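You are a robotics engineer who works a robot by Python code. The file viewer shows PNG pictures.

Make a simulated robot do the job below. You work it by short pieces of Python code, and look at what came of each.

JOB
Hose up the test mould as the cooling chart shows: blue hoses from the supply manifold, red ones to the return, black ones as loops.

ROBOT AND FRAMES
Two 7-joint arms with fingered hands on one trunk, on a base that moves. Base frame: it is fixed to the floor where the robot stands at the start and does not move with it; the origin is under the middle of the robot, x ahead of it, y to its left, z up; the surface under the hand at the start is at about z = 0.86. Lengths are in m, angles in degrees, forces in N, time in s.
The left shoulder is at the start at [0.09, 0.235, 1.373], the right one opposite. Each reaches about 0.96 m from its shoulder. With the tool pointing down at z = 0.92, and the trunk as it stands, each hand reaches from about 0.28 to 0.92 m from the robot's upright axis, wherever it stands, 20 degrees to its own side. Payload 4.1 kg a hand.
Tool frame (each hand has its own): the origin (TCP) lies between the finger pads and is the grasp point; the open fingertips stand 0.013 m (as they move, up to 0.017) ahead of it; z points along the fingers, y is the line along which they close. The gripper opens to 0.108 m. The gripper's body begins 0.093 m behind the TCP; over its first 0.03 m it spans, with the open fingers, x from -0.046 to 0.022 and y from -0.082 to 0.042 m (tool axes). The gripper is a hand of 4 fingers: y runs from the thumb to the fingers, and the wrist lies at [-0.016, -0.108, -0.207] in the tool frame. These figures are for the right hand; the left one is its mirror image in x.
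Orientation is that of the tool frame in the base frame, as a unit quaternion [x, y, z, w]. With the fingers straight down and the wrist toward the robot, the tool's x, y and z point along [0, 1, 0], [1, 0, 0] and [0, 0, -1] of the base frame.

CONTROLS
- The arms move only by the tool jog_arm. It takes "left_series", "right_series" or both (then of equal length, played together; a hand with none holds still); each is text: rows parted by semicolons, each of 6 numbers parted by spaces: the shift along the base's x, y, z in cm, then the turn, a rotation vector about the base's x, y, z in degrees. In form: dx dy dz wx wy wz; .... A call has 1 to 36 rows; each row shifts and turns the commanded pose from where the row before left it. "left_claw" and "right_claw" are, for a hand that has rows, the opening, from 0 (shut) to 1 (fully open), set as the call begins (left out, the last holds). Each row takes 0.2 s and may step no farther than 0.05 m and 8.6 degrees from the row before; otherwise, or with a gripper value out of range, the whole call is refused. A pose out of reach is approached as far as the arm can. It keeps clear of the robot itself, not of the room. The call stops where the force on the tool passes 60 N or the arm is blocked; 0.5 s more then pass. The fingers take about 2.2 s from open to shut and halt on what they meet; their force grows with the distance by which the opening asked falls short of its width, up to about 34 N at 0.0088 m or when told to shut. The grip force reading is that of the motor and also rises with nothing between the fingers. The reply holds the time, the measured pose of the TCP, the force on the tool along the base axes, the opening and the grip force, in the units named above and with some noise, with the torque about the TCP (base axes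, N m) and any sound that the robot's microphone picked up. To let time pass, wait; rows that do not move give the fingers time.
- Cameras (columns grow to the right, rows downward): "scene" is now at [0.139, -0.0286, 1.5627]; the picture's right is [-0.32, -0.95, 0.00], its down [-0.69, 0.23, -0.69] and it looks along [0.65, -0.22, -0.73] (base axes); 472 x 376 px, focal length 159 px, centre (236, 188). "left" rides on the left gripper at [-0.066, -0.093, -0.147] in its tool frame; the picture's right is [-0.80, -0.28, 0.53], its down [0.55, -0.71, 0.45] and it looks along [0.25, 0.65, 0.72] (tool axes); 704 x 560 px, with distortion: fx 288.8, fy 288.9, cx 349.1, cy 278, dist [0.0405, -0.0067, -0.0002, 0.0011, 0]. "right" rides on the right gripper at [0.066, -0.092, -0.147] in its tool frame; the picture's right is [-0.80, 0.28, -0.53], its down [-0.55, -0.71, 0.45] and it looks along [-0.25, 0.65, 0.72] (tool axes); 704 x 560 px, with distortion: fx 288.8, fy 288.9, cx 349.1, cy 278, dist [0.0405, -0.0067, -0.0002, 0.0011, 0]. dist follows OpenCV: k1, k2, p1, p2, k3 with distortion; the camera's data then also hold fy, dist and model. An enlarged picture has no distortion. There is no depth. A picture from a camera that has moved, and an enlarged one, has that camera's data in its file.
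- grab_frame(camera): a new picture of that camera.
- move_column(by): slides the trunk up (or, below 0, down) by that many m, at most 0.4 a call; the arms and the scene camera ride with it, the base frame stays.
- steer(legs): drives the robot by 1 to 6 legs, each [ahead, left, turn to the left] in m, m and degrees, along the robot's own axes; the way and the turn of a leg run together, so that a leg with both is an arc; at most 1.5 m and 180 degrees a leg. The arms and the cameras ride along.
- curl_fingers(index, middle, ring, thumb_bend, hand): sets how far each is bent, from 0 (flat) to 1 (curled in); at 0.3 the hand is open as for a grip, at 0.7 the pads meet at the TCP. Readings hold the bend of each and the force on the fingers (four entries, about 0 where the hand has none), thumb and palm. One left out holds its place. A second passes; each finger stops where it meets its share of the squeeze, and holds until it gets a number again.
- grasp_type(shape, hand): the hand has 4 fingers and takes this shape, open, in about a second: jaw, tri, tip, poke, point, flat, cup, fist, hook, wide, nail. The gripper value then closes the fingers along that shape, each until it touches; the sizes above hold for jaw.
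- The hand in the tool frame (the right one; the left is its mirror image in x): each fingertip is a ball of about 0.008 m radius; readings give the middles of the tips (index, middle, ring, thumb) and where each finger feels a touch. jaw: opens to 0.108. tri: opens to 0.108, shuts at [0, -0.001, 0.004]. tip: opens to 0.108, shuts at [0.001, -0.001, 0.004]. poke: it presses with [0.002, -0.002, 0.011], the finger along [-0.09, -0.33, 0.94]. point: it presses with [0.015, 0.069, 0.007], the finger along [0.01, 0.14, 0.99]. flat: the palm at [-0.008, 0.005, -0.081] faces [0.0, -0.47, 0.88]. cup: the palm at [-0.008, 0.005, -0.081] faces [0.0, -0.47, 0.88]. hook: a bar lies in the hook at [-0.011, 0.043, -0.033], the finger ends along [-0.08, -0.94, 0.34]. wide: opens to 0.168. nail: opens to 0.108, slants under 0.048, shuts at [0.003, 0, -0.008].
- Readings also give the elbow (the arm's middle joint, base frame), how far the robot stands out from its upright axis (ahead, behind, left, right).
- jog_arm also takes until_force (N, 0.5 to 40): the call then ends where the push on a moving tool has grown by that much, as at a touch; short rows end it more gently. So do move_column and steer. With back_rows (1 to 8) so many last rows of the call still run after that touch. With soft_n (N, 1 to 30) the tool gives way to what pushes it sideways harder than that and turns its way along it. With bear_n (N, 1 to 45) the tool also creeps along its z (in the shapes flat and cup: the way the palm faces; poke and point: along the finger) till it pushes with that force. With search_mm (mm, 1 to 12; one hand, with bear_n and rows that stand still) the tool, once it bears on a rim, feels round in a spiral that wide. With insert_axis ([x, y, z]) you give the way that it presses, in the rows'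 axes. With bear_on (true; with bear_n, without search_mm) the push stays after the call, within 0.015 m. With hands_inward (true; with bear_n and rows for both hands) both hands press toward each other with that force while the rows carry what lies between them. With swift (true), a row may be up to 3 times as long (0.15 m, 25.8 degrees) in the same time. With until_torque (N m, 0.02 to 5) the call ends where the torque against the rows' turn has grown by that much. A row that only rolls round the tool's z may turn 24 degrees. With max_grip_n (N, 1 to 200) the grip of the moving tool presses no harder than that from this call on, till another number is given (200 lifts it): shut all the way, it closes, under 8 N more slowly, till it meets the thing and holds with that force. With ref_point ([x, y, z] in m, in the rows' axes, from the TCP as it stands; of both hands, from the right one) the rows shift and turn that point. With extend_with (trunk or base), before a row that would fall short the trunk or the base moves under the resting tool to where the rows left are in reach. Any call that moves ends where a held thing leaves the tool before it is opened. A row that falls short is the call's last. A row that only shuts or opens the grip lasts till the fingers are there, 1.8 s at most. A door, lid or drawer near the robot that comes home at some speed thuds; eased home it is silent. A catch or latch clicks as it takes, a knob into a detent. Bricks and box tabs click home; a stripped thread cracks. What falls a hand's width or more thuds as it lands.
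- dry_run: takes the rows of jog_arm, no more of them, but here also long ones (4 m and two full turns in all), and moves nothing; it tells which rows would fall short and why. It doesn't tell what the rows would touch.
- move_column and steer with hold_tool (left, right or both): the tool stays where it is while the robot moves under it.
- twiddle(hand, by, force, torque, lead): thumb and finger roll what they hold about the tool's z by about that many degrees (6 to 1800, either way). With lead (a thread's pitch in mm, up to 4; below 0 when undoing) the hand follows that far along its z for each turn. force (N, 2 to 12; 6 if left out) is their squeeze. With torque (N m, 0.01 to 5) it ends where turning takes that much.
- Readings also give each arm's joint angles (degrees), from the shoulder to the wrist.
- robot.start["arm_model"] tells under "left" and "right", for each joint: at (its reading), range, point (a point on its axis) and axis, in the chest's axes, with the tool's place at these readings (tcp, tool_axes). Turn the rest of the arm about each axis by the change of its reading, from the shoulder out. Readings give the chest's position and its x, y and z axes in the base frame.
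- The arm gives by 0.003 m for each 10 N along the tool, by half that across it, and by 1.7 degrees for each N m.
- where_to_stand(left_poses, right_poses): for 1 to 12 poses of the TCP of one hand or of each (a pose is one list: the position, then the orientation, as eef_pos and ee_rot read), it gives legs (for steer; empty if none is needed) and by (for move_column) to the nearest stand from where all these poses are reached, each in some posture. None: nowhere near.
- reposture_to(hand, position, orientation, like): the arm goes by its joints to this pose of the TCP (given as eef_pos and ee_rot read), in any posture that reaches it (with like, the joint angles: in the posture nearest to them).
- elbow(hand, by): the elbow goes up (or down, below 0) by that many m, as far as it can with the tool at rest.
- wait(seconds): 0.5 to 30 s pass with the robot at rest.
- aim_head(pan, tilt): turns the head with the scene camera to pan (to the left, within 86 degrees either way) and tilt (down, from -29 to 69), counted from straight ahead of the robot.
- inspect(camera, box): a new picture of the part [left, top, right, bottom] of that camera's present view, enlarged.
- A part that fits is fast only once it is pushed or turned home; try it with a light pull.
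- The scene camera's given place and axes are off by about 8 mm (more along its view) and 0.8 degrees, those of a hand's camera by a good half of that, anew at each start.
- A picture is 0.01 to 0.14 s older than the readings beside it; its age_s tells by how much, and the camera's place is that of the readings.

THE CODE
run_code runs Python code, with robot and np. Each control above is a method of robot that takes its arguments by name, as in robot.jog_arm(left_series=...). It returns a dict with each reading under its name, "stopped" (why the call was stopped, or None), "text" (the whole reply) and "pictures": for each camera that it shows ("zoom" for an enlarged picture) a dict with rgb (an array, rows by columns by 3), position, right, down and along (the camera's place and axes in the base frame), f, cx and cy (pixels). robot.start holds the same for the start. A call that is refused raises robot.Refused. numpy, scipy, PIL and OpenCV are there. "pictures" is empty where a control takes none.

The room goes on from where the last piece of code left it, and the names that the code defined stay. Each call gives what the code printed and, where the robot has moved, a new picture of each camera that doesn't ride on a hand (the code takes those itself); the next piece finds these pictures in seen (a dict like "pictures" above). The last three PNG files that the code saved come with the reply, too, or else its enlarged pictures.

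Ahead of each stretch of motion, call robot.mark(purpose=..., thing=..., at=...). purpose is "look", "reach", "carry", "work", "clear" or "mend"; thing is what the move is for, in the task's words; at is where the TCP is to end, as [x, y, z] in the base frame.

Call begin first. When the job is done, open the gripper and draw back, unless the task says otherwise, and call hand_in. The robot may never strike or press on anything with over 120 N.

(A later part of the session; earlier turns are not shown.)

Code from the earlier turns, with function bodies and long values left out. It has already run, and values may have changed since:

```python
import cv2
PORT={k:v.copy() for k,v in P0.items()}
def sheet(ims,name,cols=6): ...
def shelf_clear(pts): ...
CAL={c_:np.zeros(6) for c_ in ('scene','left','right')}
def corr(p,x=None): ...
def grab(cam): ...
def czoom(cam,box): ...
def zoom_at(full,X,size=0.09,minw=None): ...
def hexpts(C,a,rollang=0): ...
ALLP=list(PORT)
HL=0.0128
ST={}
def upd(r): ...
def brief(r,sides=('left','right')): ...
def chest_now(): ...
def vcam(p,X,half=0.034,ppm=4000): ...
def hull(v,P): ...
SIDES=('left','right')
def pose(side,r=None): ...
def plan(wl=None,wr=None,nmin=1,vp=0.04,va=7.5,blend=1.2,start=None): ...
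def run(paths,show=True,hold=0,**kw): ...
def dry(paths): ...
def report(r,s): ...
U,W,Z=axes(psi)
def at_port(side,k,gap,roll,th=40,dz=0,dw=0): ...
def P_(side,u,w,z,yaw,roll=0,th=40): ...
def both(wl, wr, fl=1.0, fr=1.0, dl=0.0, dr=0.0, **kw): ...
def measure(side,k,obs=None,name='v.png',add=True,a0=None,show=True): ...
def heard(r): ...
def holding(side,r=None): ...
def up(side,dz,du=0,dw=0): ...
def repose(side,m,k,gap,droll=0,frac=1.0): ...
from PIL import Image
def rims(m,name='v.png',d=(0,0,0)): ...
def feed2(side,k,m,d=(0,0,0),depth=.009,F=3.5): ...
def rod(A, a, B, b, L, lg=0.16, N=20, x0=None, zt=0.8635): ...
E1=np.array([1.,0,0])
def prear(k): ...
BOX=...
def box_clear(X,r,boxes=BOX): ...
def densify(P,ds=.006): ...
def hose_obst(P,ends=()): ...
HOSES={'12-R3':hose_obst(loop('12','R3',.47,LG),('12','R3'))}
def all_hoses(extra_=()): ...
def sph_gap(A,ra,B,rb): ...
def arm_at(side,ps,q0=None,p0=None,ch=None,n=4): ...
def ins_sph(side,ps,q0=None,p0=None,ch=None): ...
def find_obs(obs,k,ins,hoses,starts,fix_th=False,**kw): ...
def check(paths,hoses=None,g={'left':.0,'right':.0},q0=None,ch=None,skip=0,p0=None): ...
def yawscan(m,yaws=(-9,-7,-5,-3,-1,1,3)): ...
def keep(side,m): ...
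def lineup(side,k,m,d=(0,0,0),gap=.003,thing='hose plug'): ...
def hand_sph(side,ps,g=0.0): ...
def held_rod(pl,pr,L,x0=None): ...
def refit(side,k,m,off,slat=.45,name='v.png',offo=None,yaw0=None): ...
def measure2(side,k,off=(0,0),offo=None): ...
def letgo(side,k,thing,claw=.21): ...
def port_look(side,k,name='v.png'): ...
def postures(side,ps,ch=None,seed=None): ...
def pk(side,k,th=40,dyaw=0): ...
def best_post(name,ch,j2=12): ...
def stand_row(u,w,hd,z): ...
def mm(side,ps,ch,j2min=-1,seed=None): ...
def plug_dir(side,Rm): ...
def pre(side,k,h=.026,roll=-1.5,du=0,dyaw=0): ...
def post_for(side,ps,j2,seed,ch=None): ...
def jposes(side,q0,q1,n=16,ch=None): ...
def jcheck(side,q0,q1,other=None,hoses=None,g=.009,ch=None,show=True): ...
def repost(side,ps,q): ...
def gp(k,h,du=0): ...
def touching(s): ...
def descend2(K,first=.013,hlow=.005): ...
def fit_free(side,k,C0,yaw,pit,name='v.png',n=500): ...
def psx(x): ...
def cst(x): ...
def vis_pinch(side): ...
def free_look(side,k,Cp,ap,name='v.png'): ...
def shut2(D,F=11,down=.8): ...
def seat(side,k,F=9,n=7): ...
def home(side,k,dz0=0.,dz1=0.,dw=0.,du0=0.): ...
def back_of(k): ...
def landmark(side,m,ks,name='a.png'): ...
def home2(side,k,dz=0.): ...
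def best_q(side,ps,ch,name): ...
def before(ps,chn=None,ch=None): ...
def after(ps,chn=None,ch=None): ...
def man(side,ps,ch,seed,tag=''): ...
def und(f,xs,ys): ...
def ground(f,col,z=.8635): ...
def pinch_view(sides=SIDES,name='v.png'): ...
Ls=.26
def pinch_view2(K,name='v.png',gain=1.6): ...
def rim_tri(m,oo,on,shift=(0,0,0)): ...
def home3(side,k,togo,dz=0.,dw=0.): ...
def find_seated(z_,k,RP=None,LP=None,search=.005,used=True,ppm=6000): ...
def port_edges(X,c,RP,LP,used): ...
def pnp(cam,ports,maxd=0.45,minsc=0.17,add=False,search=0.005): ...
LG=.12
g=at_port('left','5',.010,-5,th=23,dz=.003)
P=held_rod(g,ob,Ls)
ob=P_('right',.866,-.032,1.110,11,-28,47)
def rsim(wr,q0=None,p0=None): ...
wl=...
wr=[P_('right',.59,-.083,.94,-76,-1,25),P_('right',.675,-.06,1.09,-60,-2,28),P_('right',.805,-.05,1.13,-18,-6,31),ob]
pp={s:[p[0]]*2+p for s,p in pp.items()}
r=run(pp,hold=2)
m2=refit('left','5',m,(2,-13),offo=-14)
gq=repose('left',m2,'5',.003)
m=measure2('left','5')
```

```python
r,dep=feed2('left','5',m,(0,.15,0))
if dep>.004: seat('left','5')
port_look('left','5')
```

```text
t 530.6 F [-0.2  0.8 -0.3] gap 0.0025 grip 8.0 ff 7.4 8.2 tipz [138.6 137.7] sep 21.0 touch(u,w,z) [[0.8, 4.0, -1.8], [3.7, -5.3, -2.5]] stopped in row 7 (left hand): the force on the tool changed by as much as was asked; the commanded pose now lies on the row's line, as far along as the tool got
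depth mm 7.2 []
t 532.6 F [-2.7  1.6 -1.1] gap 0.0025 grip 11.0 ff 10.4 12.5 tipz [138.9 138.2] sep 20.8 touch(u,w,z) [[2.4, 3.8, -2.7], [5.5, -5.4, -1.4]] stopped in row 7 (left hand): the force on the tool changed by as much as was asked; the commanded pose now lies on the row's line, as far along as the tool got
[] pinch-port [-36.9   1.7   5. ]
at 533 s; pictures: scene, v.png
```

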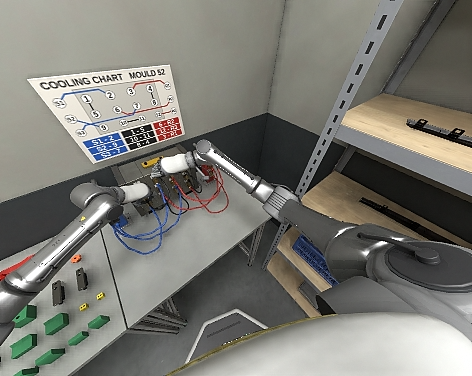

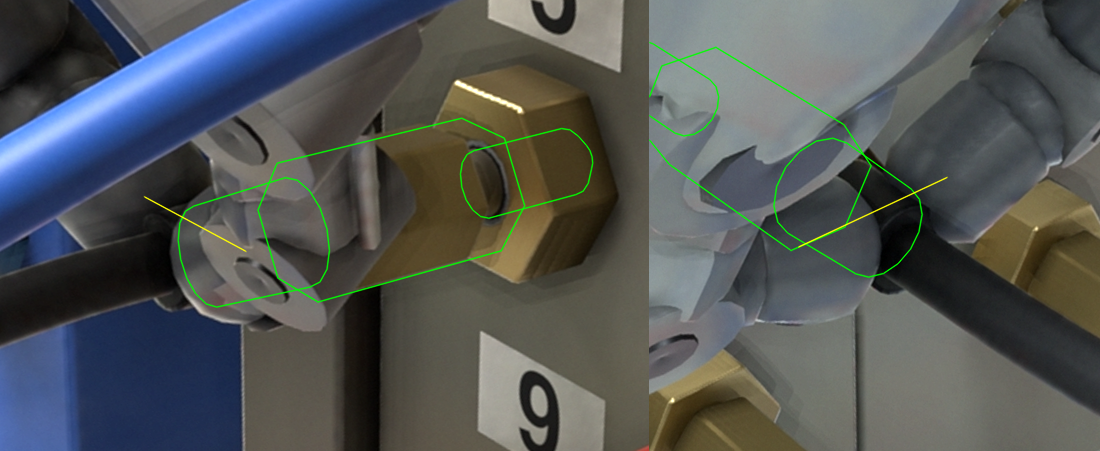

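```python
robot.mark(purpose='work',thing='black hose plug home in port 5',at=[float(x) for x in pose('left')[0]+U*.005])
ok=home2('left','5',dz=0.); print(ok); report(ST,'right')
```

```text
t 534.5 F [-14.3   1.7  -0.6] gap 0.0032 grip 21.7 ff 20.3 29.5 tipz [138.1 137.5] sep 20.8 touch(u,w,z) [[4.4, 3.9, -2.8], [6.5, -5.2, -3.2]] 
tot 11.1 ['heard: snap'] pinch-port [-30.3   0.7   4.3]
t 536.2 F [ 5.2 -0.7 -1.3] gap 0.0013 grip 22.5 ff 19.2 18.8 tipz [138.5 137.8] sep 19.7 touch(u,w,z) [[3.6, 4.0, -3.6], [6.1, -5.1, -3.8]] 
[] moved back 0.6 pinch-port [-30.9   1.1   4.7]
True
t 536.2 F [ 0.1 -0.  -0.2] gap 0.0035 grip 5.3 ff 5.2 5.8 tipz [252.5 242.3] sep 22.2 touch(u,w,z) [[1.9, -6.0, -4.1], [0.9, 6.0, 1.7]]
at 536 s; pictures: scene, v.png
```

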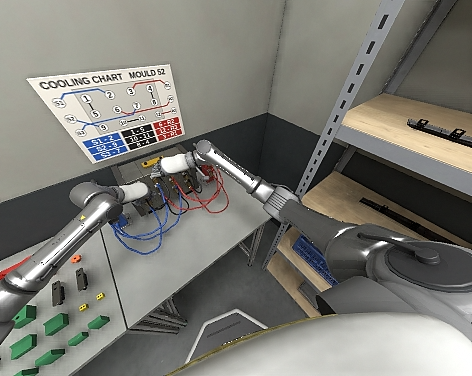

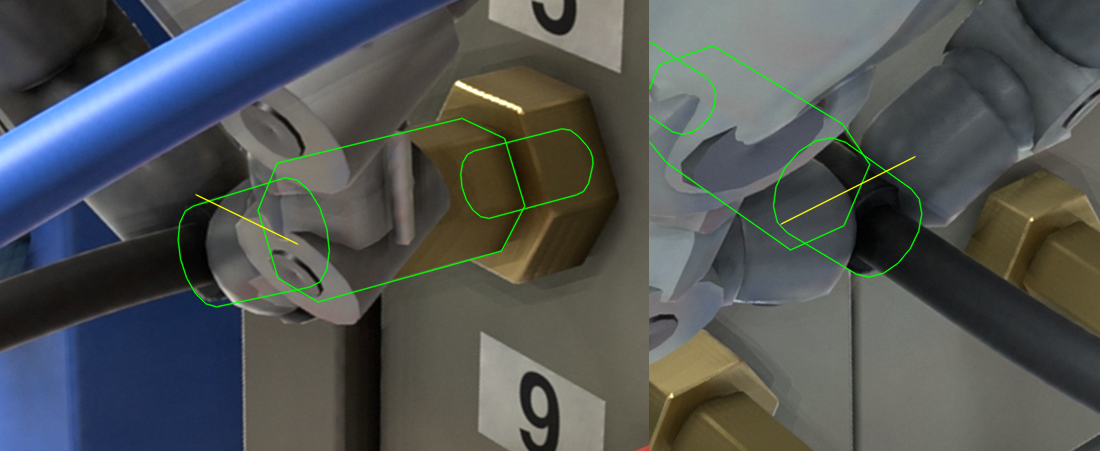

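```python
letgo('left','5','black hose',claw=.16)
g=at_port('right','1',.010,0,th=25,dz=.004)
q,e,pts=arm_at('right',g,n=10); print(np.round(q),'shelf %.3f'%shelf_clear(pts))
X,r_=hand_sph('right',at_port('right','1',-.014,0,th=21,dz=.002)); print('at home: hose %.3f box %.3f'%(sph_gap(X,r_,*all_hoses()),box_clear(X[:19],r_[:19],BOX[:3])))
ins=ins_sph('right',g); P=held_rod('5',g,Ls,x0=P); hs=all_hoses([hose_obst(P,('5',))])
ob=find_obs('left','1',ins,hs,[(.87,.185,1.09,1.5,-11,46),(.86,.18,1.10,5,-20,40)],elev=12,bear=53,nxt=pose('left'))
```

```text
t 537.3 F [ 0.2  0.1 -0.4] gap 0.0191 grip 0.1 ff 0.1 0.0 tipz [141.4 139.7] sep 35.5 touch(u,w,z) [None, None] 
[ 62.  10. -52.  78.  66. -60. -53.] shelf 0.122
at home: hose 0.023 box 0.008
[  0.877   0.186   1.083   1.471 -14.69   45.832]
cost 3.9 px 30 bear 53 elev 12 D 0.30 | box 0.028 hose 0.012 other 0.035 shelf 1.000 los 0.023 0.014 | err 0.000 marg 24 steps 7.8 q [ 12  55 -22 120  39 -34 -30]
[  0.883   0.183   1.087   4.775 -24.172  40.753]
cost 3.9 px 48 bear 54 elev 12 D 0.29 | box 0.022 hose 0.012 other 0.035 shelf 1.000 los 0.023 0.014 | err 0.000 marg 26 steps 7.7 q [ 10  53 -19 118  45 -29 -29]
at 537 s; pictures: scene
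```

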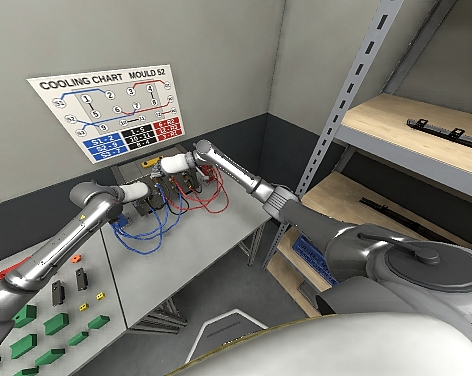

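```python
ob=P_('left',.876,.186,1.087,1.5,-15,46)
wl=[up('left',.035,du=-.010,dw=.003),P_('left',.858,.115,1.085,0,-8,32),ob]
wr=[P_('right',.845,.025,1.095,4,-10,33),g]
pp=both(wl,wr,vp=.02,va=5,dr=.35,fr=.65)
H5=all_hoses([hose_obst(P[:5],('5',))]); Q=check(pp,hoses=H5,g={'left':.007,'right':0},skip=3); check({'left':pp['left'][:5]},g={'left':.007,'right':0})
for i in range(0,len(pp['left']),2):
    X,r_=hand_sph('left',pp['left'][i],.007); Pi=held_rod('5',pp['right'][i],Ls,x0=P); D=densify(Pi[2:]); print(i,'%.3f'%sph_gap(X,r_,D,np.full(len(D),.0035)),end='; ')
dry(pp)
```

```text
12 rows {'l box': (0.007, 0), 'l tab': (0.149, 0), 'l -err': (-0.0, 12), 'l marg': (23.362, 10), 'r box': (0.01, 12), 'r tab': (0.197, 12), 'r -err': (-0.0, 12), 'r marg': (32.688, 12), 'shelf': (0.061, 4), 'arms': (0.004, 6), 'l hose': (0.016, 12), 'r hose': (0.023, 10)}
{'left': [11, 54, -21, 120, 39, -35, -31], 'right': [62, 10, -52, 78, 67, -60, -53]}
4 rows {'l box': (0.007, 0), 'l tab': (0.149, 0), 'l -err': (-0.0, 4), 'l marg': (31.607, 4), 'l hose': (0.011, 2), 'arms': (0.024, 2)}
{'left': [31, 47, -34, 112, 49, -55, -24]}
0 0.022; 2 0.029; 4 0.041; 6 0.038; 8 0.049; 10 0.073; 12 0.088; ['every row is in reach']
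at 537 s; pictures: scene
```

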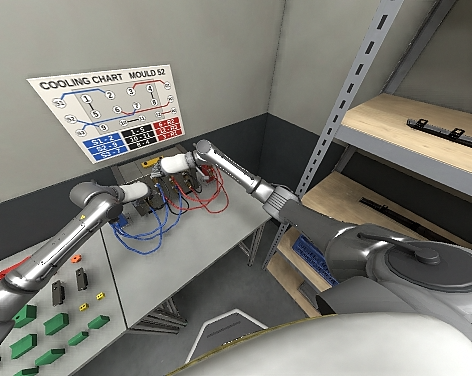

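```python
pp=both(wl,wr,vp=.02,va=5,nmin=16,fl=.75,dr=.45,fr=.55); Q=check(pp,hoses=H5,g={'left':.007,'right':0},skip=3)
gap_=min(sph_gap(*hand_sph('left',a,.007),*hand_sph('right',b)) for a,b in zip(pp['left'],pp['right'])); print(gap_)
if gap_>.018:
    robot.mark(purpose='carry',thing='black hose (1-5) to port 1',at=[float(x) for x in g[0]])
    r=run(pp,hold=2); report(r,'right')
    if holding('right'): m=measure('right','1',show=False); rims(m)
```

```text
16 rows {'l box': (0.007, 0), 'l tab': (0.149, 0), 'l -err': (-0.0, 16), 'l marg': (23.362, 10), 'r box': (0.01, 16), 'r tab': (0.197, 16), 'r -err': (-0.0, 16), 'r marg': (32.688, 16), 'shelf': (0.061, 8), 'arms': (0.024, 2), 'l hose': (0.016, 16), 'r hose': (0.023, 14)}
{'left': [11, 54, -21, 120, 39, -35, -31], 'right': [62, 10, -52, 78, 67, -60, -53]}
0.023742562191126308
t 541.0 stopped None ["left joints allow a turn about the tool's z of: [250.0, -70.0]", "right joints allow a turn about the tool's z of: [70.0, -70.0]"]
  left uwz [0.8825 0.1837 1.0816] F [-1.  -0.2  0.3] gap 0.0176 grip 0.0 q [ 11  55 -21 121  39 -34 -30] elb [0.499 0.567 1.144]
  right uwz [0.8558 0.0562 1.0448] F [-0.2  0.1 -0.7] gap 0.0029 grip 4.6 q [ 61  10 -52  80  66 -61 -52] elb [ 0.491 -0.235  1.192]
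t 541.0 F [ 0.3  0.1 -0.7] gap 0.0029 grip 4.6 ff 5.0 5.2 tipz [189.9 190.2] sep 22.2 touch(u,w,z) [[-0.6, -6.4, -0.4], [2.3, 4.9, -1.6]] 
ports ['2', '6', '9', '10'] 0.1 ['1', '5', 'S1', 'S2', 'S3'] 0.6 | in hand [-1.9 -0.3 -4.6  4.1 -2.5] score 49 | tip-port [-14.    5.5  -5. ] yaw 4.1 pitch -2.6 | pinch vs reading [-0.8  0.8 -0.6]
at 541 s; pictures: scene, v.png
```

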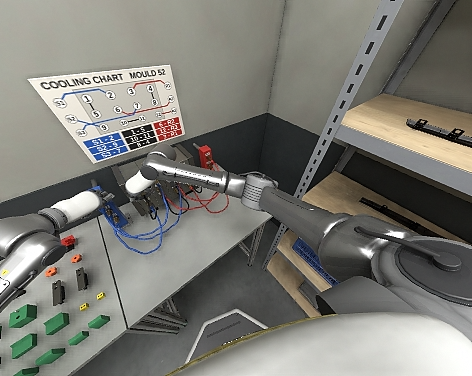

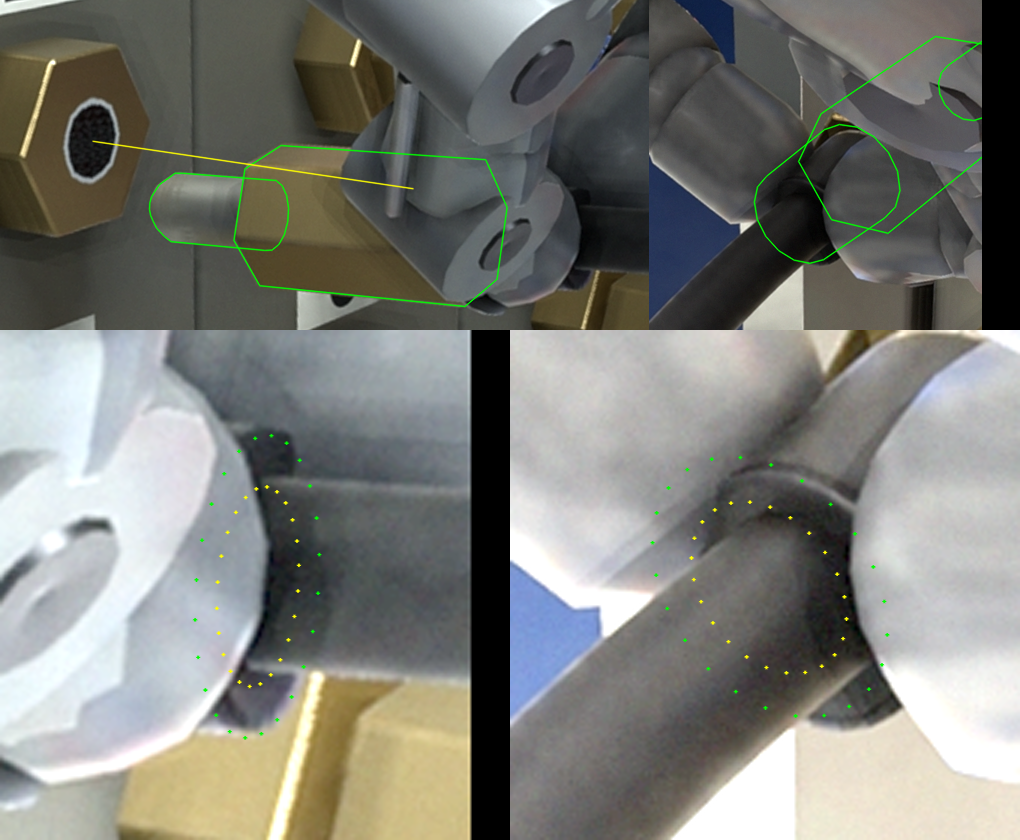

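```python
m2=refit('right','1',m,(35,9),offo=2); yawscan(m2,(-2,0,2,4,6,8,10)); keep('right',m2)
gq=repose('right',m2,'1',.003); check(plan(None,[gq]),hoses=H5)
lineup('right','1',m2,thing='black hose plug'); m=measure2('right','1')
```

```text
fit in hand [-1.3 -1.4 -5.   4.9 -2.2] score 53 | tip-port [-13.5   5.   -5.1] yaw 4.8 pitch -2.3
[(-2, np.float64(45.1)), (0, np.float64(46.8)), (2, np.float64(49.1)), (4, np.float64(52.3)), (6, np.float64(52.1)), (8, np.float64(49.6)), (10, np.float64(48.4))]
1 rows {'r box': (0.001, 1), 'r tab': (0.196, 0), 'r -err': (-0.0, 1), 'r marg': (31.921, 1), 'r hose': (0.027, 0), 'shelf': (0.124, 0), 'arms': (0.034, 1)}
{'right': [60, 9, -52, 79, 60, -58, -47]}
t 541.9 F [ 0.5 -0.6  0. ] gap 0.0029 grip 4.6 ff 5.0 5.2 tipz [193.4 193.6] sep 22.2 touch(u,w,z) [[-0.6, -6.4, -0.5], [0.9, 6.0, -1.8]] 
ports ['2', '5', '6', '9', '10'] 0.7 ['1', '5', 'S1', 'S2', 'S3'] 0.7 | pinch vs reading [-1.4  0.3  0.2]
slide (np.float64(0.0), np.float64(0.5))
fit in hand [-1.4 -1.4 -5.3  4.9 -2.5] score 46 | tip-port [-2.7 -0.1  0.7] yaw 0.0 pitch -0.1
at 542 s; pictures: scene, v.png
```

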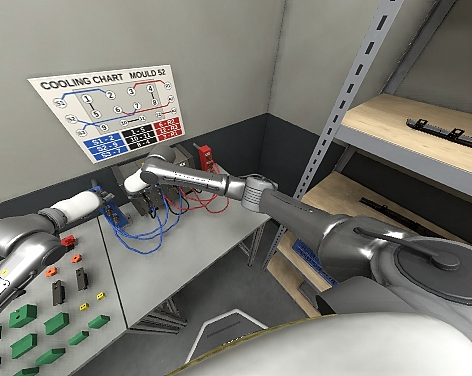

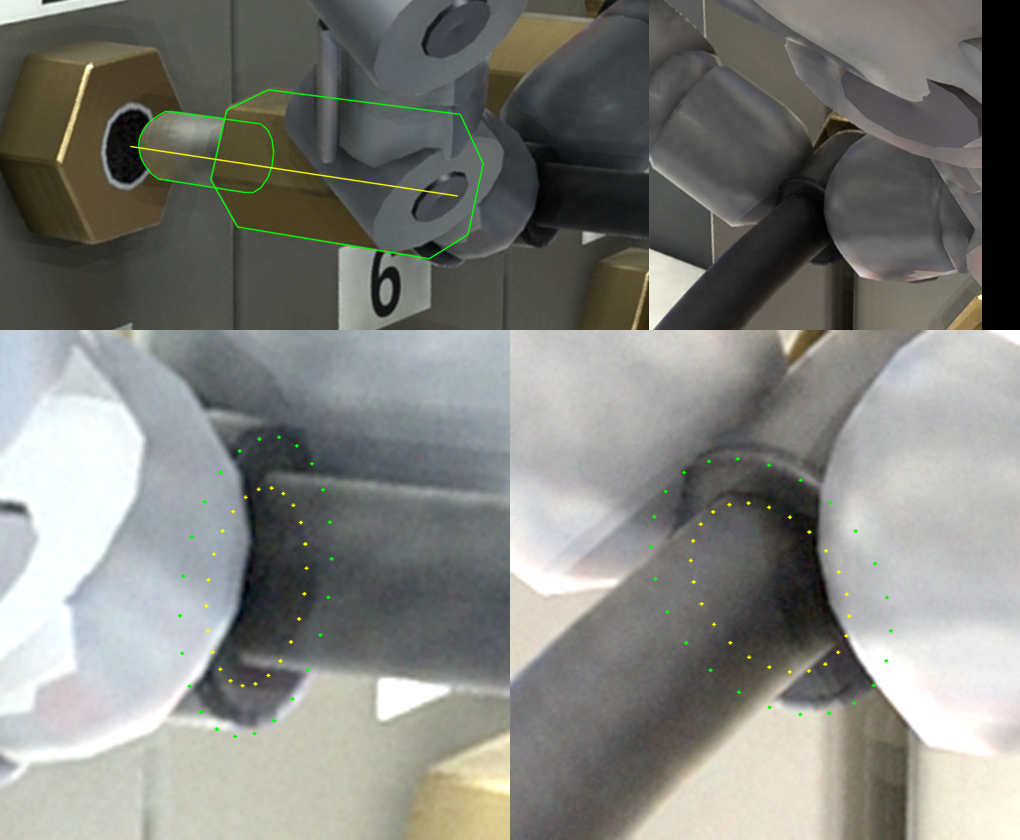

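```python
r,dep=feed2('right','1',m)
if dep>.004: seat('right','1')
port_look('right','1')
```

```text
t 544.0 F [-0.5 -0.4 -0.5] gap 0.0028 grip 8.1 ff 7.8 7.7 tipz [193.9 193.7] sep 20.0 touch(u,w,z) [[3.4, -3.0, -3.2], [4.1, 6.1, -1.8]] stopped in row 7 (right hand): the force on the tool changed by as much as was asked; the commanded pose now lies on the row's line, as far along as the tool got
depth mm 5.0 []
t 545.8 F [-1.   0.8 -1. ] gap 0.0027 grip 11.6 ff 12.6 11.0 tipz [192.4 192.5] sep 21.8 touch(u,w,z) [[5.5, -5.9, -3.3], [6.0, 5.9, -2.2]] stopped in row 7 (right hand): the force on the tool changed by as much as was asked; the commanded pose now lies on the row's line, as far along as the tool got
[] pinch-port [-36.8   1.    4.9]
at 546 s; pictures: scene, v.png
```

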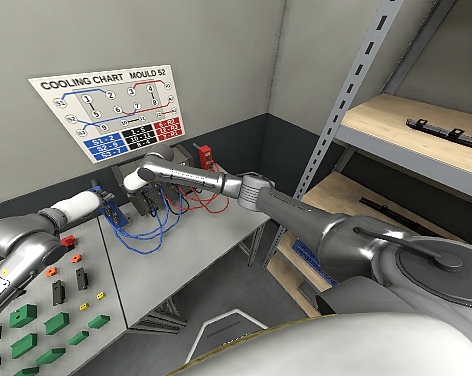

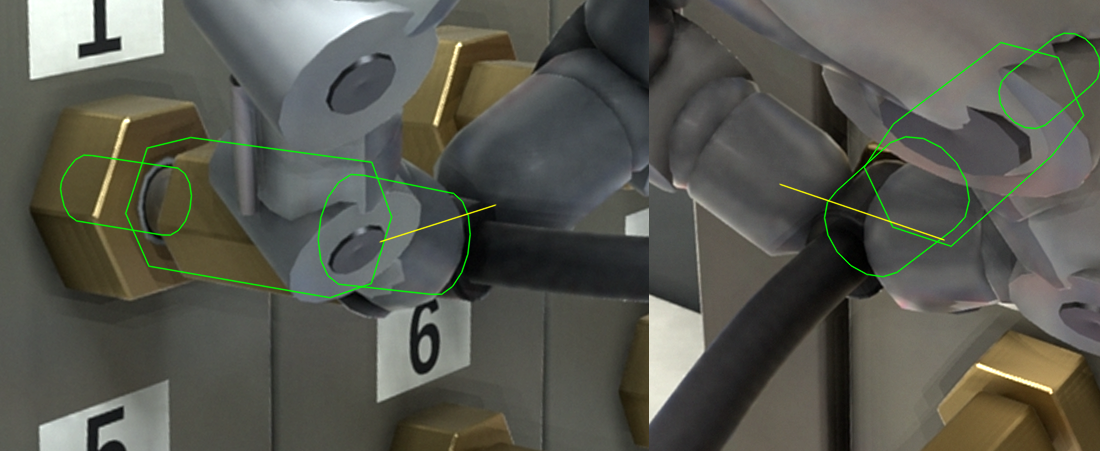

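```python
robot.mark(purpose='work',thing='black hose plug home in port 1',at=[float(x) for x in pose('right')[0]+U*.005])
ok=home2('right','1',dz=0.); print(ok)
```

```text
t 547.7 F [-18.8  -0.7  -1.1] gap 0.0036 grip 21.8 ff 27.1 24.8 tipz [192.1 192.7] sep 21.1 touch(u,w,z) [[5.4, -5.1, -2.1], [6.1, 4.6, -2.5]] 
tot 11.5 ['heard: snap'] pinch-port [-32.    1.1   5.2]
t 549.4 F [8.2 1.1 0.3] gap 0.0008 grip 22.5 ff 20.6 18.8 tipz [191.8 193.6] sep 21.6 touch(u,w,z) [[6.2, -5.2, -1.9], [5.6, 6.9, -1.9]] 
[] moved back 1.3 pinch-port [-33.3  -0.4   5.3]
True
at 549 s; pictures: scene, v.png
```

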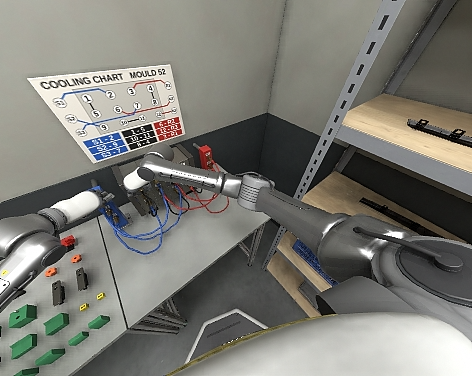

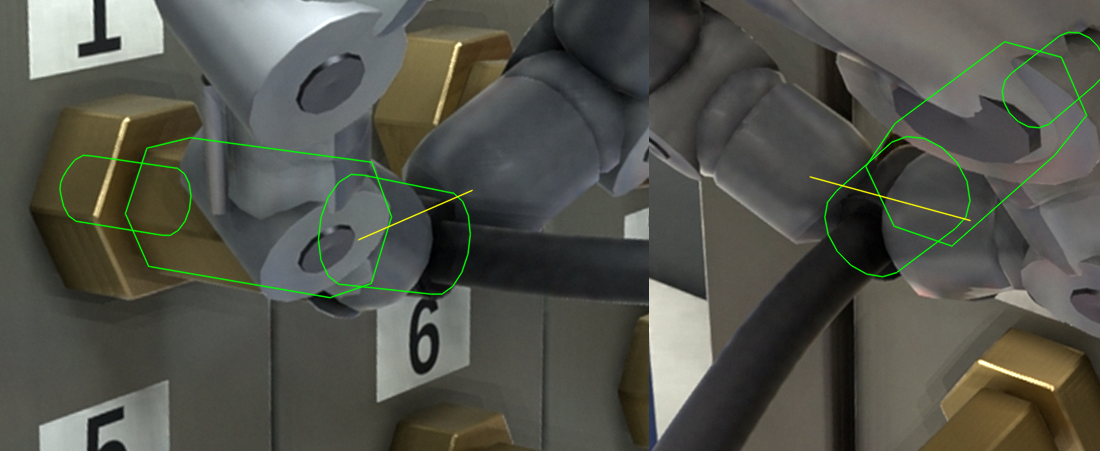

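```python
letgo('right','1','black hose',claw=.18)
HOSES['1-5']=hose_obst(rod(prear('5'),E1,prear('1'),E1,Ls,LG,x0=P),('5','1'))
ppA=both([up('left',.05,du=-.025,dw=.01)],[up('right',.04,du=-.008),up('right',.085,du=-.03,dw=-.02)],vp=.025,va=6); Q=check(ppA,g={'left':.008,'right':.008},skip=2)
st={s:ppA[s][-1] for s in SIDES}
for Lf in (P_('left',.78,.42,1.16,15,-10,45),P_('left',.75,.45,1.14,0,-10,50),P_('left',.76,.50,1.12,-10,-5,50)):
    check(plan([Lf],None,start=st,vp=.035),g={'left':.045,'right':.045},q0=Q,p0=st)
for Rf in (P_('right',.68,-.20,1.16,-25,0,35),P_('right',.70,-.22,1.17,-35,0,35),P_('right',.66,-.24,1.15,-40,0,35)):
    check(plan(None,[Rf],start=st,vp=.035),g={'left':.045,'right':.045},q0=Q,p0=st)
```

```text
t 550.5 F [ 0.5 -0.3 -0. ] gap 0.021 grip 0.0 ff 0.1 0.0 tipz [193.6 196.1] sep 37.4 touch(u,w,z) [None, None] 
6 rows {'l box': (0.027, 0), 'l tab': (0.22, 0), 'l -err': (-0.0, 6), 'l marg': (16.046, 6), 'r box': (0.008, 0), 'r tab': (0.198, 0), 'r -err': (-0.0, 6), 'r marg': (30.625, 0), 'shelf': (0.096, 6), 'arms': (0.024, 1), 'l hose': (0.032, 2), 'r hose': (0.023, 2)}
{'left': [10, 59, -17, 128, 40, -39, -26], 'right': [64, 14, -48, 88, 63, -66, -42]}
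9 rows {'l box': (0.063, 0), 'l tab': (0.264, 0), 'l -err': (-0.0, 9), 'l marg': (8.352, 8), 'l hose': (0.075, 0), 'arms': (-0.008, 0)}
{'left': [-37, 73, 23, 136, 51, -27, -27]}
10 rows {'l box': (0.063, 0), 'l tab': (0.264, 0), 'l -err': (-0.038, 9), 'l marg': (0.0, 9), 'l hose': (0.075, 0), 'arms': (-0.008, 0)}
{'left': [-66, 88, 30, 126, 36, 14, -21]}
12 rows {'l box': (0.063, 0), 'l tab': (0.258, 12), 'l -err': (-0.009, 10), 'l marg': (0.0, 9), 'l hose': (0.075, 0), 'arms': (-0.008, 0)}
{'left': [-66, 91, 23, 107, 11, 33, -4]}
11 rows {'r box': (0.062, 0), 'r tab': (0.283, 0), 'r -err': (-0.0, 11), 'r marg': (12.013, 11), 'r hose': (0.074, 2), 'shelf': (-0.084, 11), 'arms': (-0.008, 0)}
{'right': [39, 46, -35, 132, 50, -71, -24]}
11 rows {'r box': (0.062, 0), 'r tab': (0.283, 0), 'r -err': (-0.0, 11), 'r marg': (14.676, 11), 'r hose': (0.076, 2), 'shelf': (-0.077, 11), 'arms': (-0.008, 0)}
{'right': [41, 44, -36, 129, 43, -76, -16]}
12 rows {'r box': (0.062, 0), 'r tab': (0.283, 0), 'r -err': (-0.0, 12), 'r marg': (8.931, 12), 'r hose': (0.073, 2), 'shelf': (-0.085, 12), 'arms': (-0.008, 0)}
{'right': [34, 47, -35, 135, 38, -77, -12]}
at 551 s; pictures: scene
```

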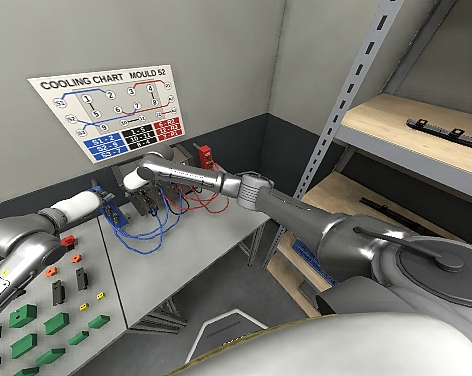

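```python
Lf=P_('left',.845,.25,1.17,12,-12,44); Rf=P_('right',.835,-.07,1.18,-12,0,27)
pp=both([up('left',.04,du=-.01),Lf],[up('right',.045,du=-.008),Rf],vp=.03,va=6)
Q=check(pp,g={'left':.008,'right':.008},skip=2)
for i in range(len(pp['left'])):
    gg=min(.048,.008+.005*(i+1.3)); A=hand_sph('left',pp['left'][i],gg); B=hand_sph('right',pp['right'][i],gg)
    print(i,'%.3f %.3f | %.3f'%(sph_gap(*A,*all_hoses()),sph_gap(*B,*all_hoses()),sph_gap(*A,*B)),end='; ')
dry(pp)
```

```text
9 rows {'l box': (0.027, 0), 'l tab': (0.22, 0), 'l -err': (-0.0, 9), 'l marg': (10.634, 9), 'r box': (0.008, 0), 'r tab': (0.198, 0), 'r -err': (-0.0, 9), 'r marg': (30.625, 0), 'shelf': (0.027, 9), 'arms': (0.023, 1), 'l hose': (0.038, 2), 'r hose': (0.028, 2)}
{'left': [7, 62, -9, 133, 37, -50, -16], 'right': [62, 25, -42, 97, 65, -71, -38]}
0 0.014 0.009 | 0.017; 1 0.023 0.015 | 0.011; 2 0.038 0.034 | 0.007; 3 0.054 0.047 | 0.013; 4 0.070 0.058 | 0.028; 5 0.087 0.072 | 0.050; 6 0.102 0.088 | 0.073; 7 0.109 0.103 | 0.100; 8 0.114 0.111 | 0.124; 9 0.116 0.113 | 0.135; ['every row is in reach']
at 551 s; pictures: scene
```

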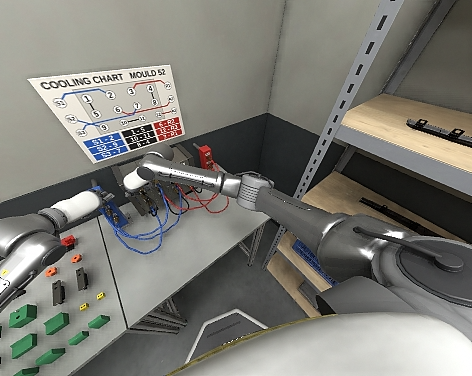

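```python
pp=both([up('left',.04,du=-.01,dw=.03),Lf],[up('right',.045,du=-.008),Rf],vp=.03,va=6); Q=check(pp,g={'left':.008,'right':.008},skip=2)
mn=[9,9,9]
for i in range(len(pp['left'])):
    gg=min(.048,.008+.005*(i+1.3)); A=hand_sph('left',pp['left'][i],gg); B=hand_sph('right',pp['right'][i],gg); mn=np.minimum(mn,[sph_gap(*A,*all_hoses()),sph_gap(*B,*all_hoses()),sph_gap(*A,*B)])
print(mn)
ax=chest_now()[1][:,0]
robot.mark(purpose='clear',thing='hoses and test mould',at=[float(x) for x in Rf[0]-ax*.18])
r=run(pp,left_claw=1.0,right_claw=1.0); print(heard(r))
if not r['stopped']:
    r=upd(robot.steer(legs=[[-.18,0,0]])); brief(r)
fl=grab('left'); fr=grab('right'); o=np.zeros((560,1408,3),np.uint8); o[:,:704]=fl['rgb']; o[:,704:]=fr['rgb']; Image.fromarray(o).save('v.png')
```

```text
9 rows {'l box': (0.027, 0), 'l tab': (0.22, 0), 'l -err': (-0.0, 9), 'l marg': (10.661, 9), 'r box': (0.008, 0), 'r tab': (0.198, 0), 'r -err': (-0.0, 9), 'r marg': (30.625, 0), 'shelf': (0.027, 9), 'arms': (0.024, 0), 'l hose': (0.035, 2), 'r hose': (0.028, 2)}
{'left': [7, 62, -10, 133, 36, -50, -15], 'right': [62, 25, -42, 97, 65, -71, -38]}
[0.0141 0.0093 0.0139]
t 553.3 stopped None ["left joints allow a turn about the tool's z of: [240.0, -90.0]", "right joints allow a turn about the tool's z of: [120.0, -160.0]"]
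  left uwz [0.8502 0.2485 1.1672] F [ 0.3 -0.4  0.2] gap 0.1059 grip 0.0 q [  6  63  -9 134  36 -49 -14] elb [0.487 0.61  1.191]
  right uwz [ 0.8384 -0.0698  1.1722] F [-1.  -0.2 -1. ] gap 0.1048 grip 0.1 q [ 62  25 -43  98  65 -71 -37] elb [ 0.468 -0.332  1.23 ]
[]
t 555.5 stopped None []
  left uwz [0.6807 0.3076 1.1656] F [0.3 0.5 2. ] gap 0.1059 grip 0.0 q [  6  63  -9 134  36 -49 -14] elb [0.318 0.667 1.187]
  right uwz [ 0.668  -0.0094  1.1725] F [-0.2 -0.1 -0.4] gap 0.1048 grip 0.1 q [ 62  25 -43  98  65 -71 -37] elb [ 0.298 -0.27   1.234]
at 555 s; pictures: scene, v.png
```

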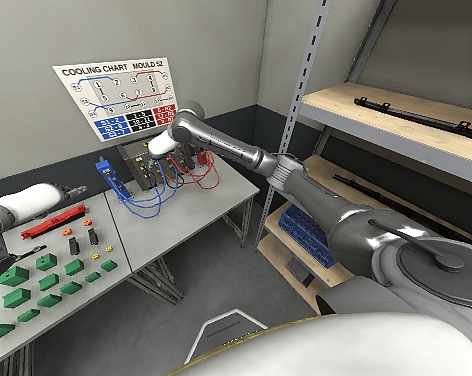

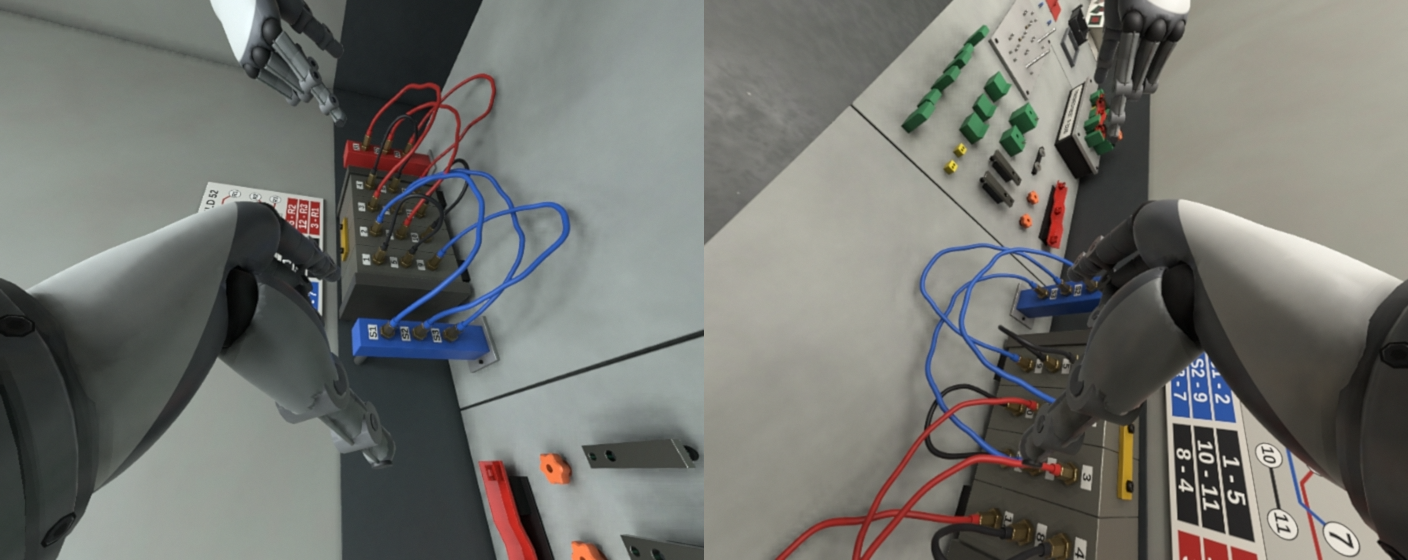

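```python
fb,xb,pb,eb=pnp('left',ALLP); print(pb,eb)
ims=[]
for k in ['S1','S2','S3','1','5','9','2','6','10','3','7','11','4','8','12','R1','R2','R3']:
    X=PORT[k]-U*.014; z_=zoom_at(fb,X,size=.12); v=vcam(corr(z_,xb),X,.032,4000); vis=np.clip(v['rgb']*1.7,0,255).astype(np.uint8)
    cv2.polylines(vis,[hull(v,hexpts(PORT[k]-U*HL,U,0))],True,(0,255,0),1,cv2.LINE_AA,4); cv2.putText(vis,k,(5,22),0,.7,(255,255,0),2); ims.append(vis)
sheet(ims,'a.png',6)
z1=czoom('left',[335,60,590,370]); z2=czoom('scene',[45,45,185,157]); z3=czoom('scene',[90,125,230,237])
Image.fromarray(z1['rgb']).rotate(-90,expand=True).save('b.png'); Image.fromarray(np.hstack([cv2.resize(z['rgb'],None,fx=1.6,fy=1.6) for z in (z2,z3)])).save('v.png')
```

```text
[] 0
at 555 s; pictures: a.png, b.png, v.png
```

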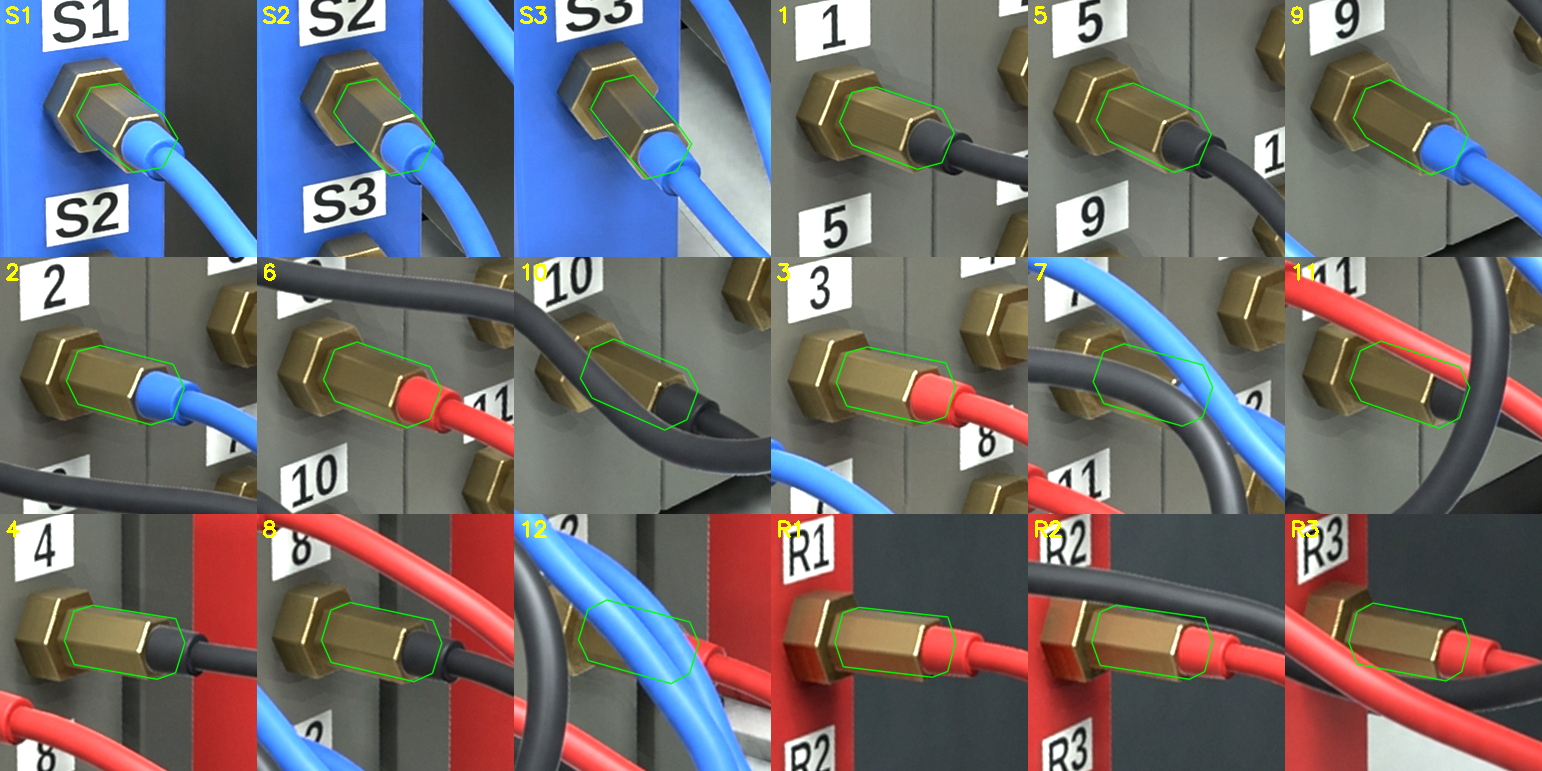

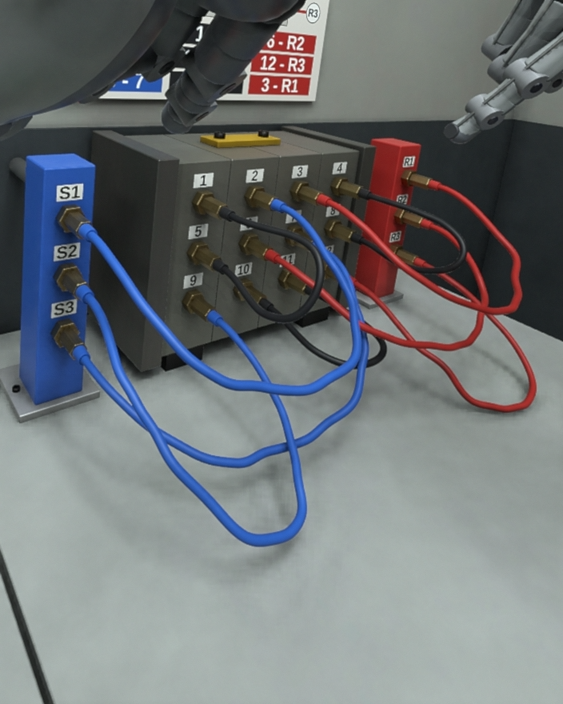

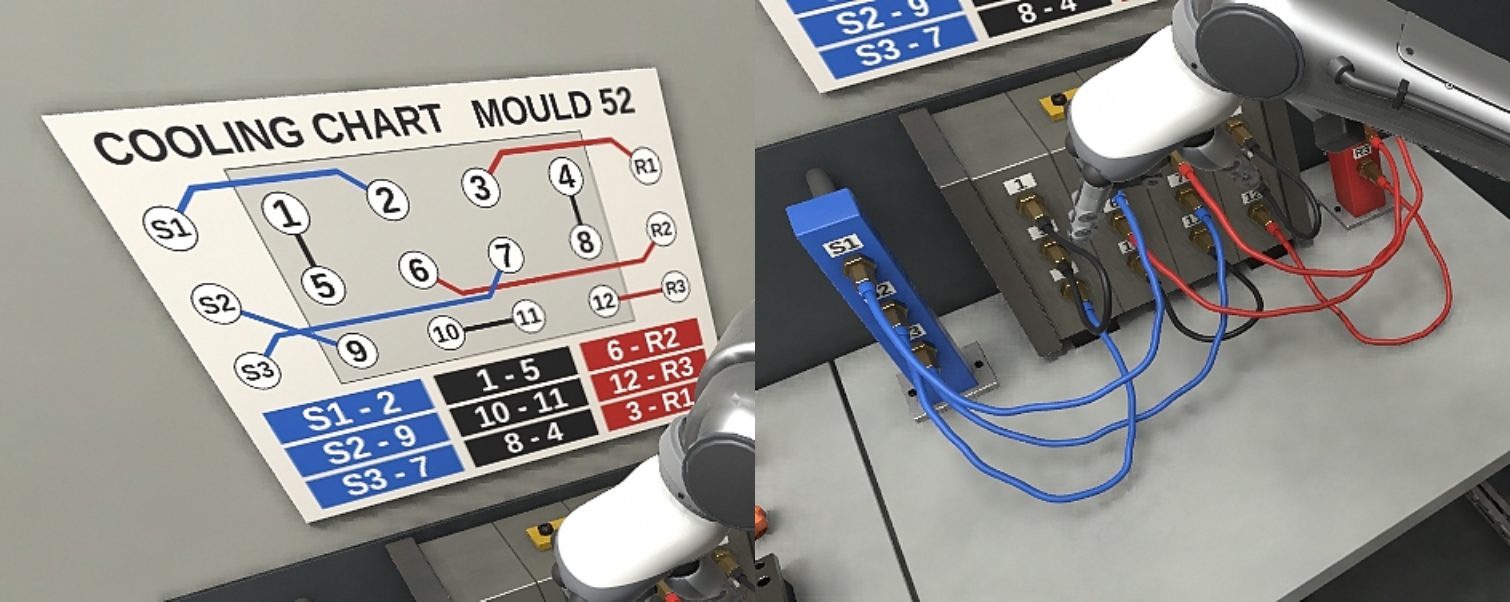

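```python
ims=[]
for cam in ('right','scene'):
    f=grab(cam)
    for k in ['7','12','11']:
        X=PORT[k]-U*.014; z_=zoom_at(f,X,size=.12)
        v=vcam(corr(z_,CAL[cam]) if cam in CAL and cam!='scene' else z_,X,.032,5500); vis=np.clip(v['rgb']*1.7,0,255).astype(np.uint8)
        cv2.polylines(vis,[hull(v,hexpts(PORT[k]-U*HL,U,0))],True,(0,255,0),1,cv2.LINE_AA,4); cv2.putText(vis,k,(5,22),0,.7,(255,255,0),2); ims.append(vis)
sheet(ims,'v.png',3)
```

```text
at 555 s; pictures: v.png
```

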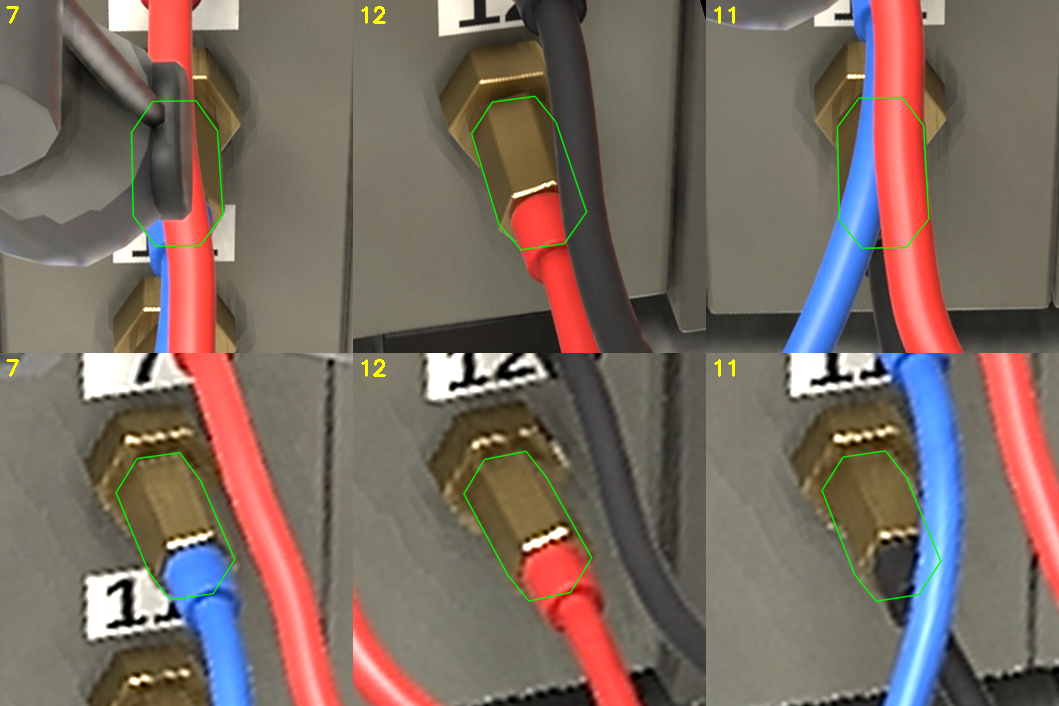

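Request:
hand_in()

```text
Handed in.
```

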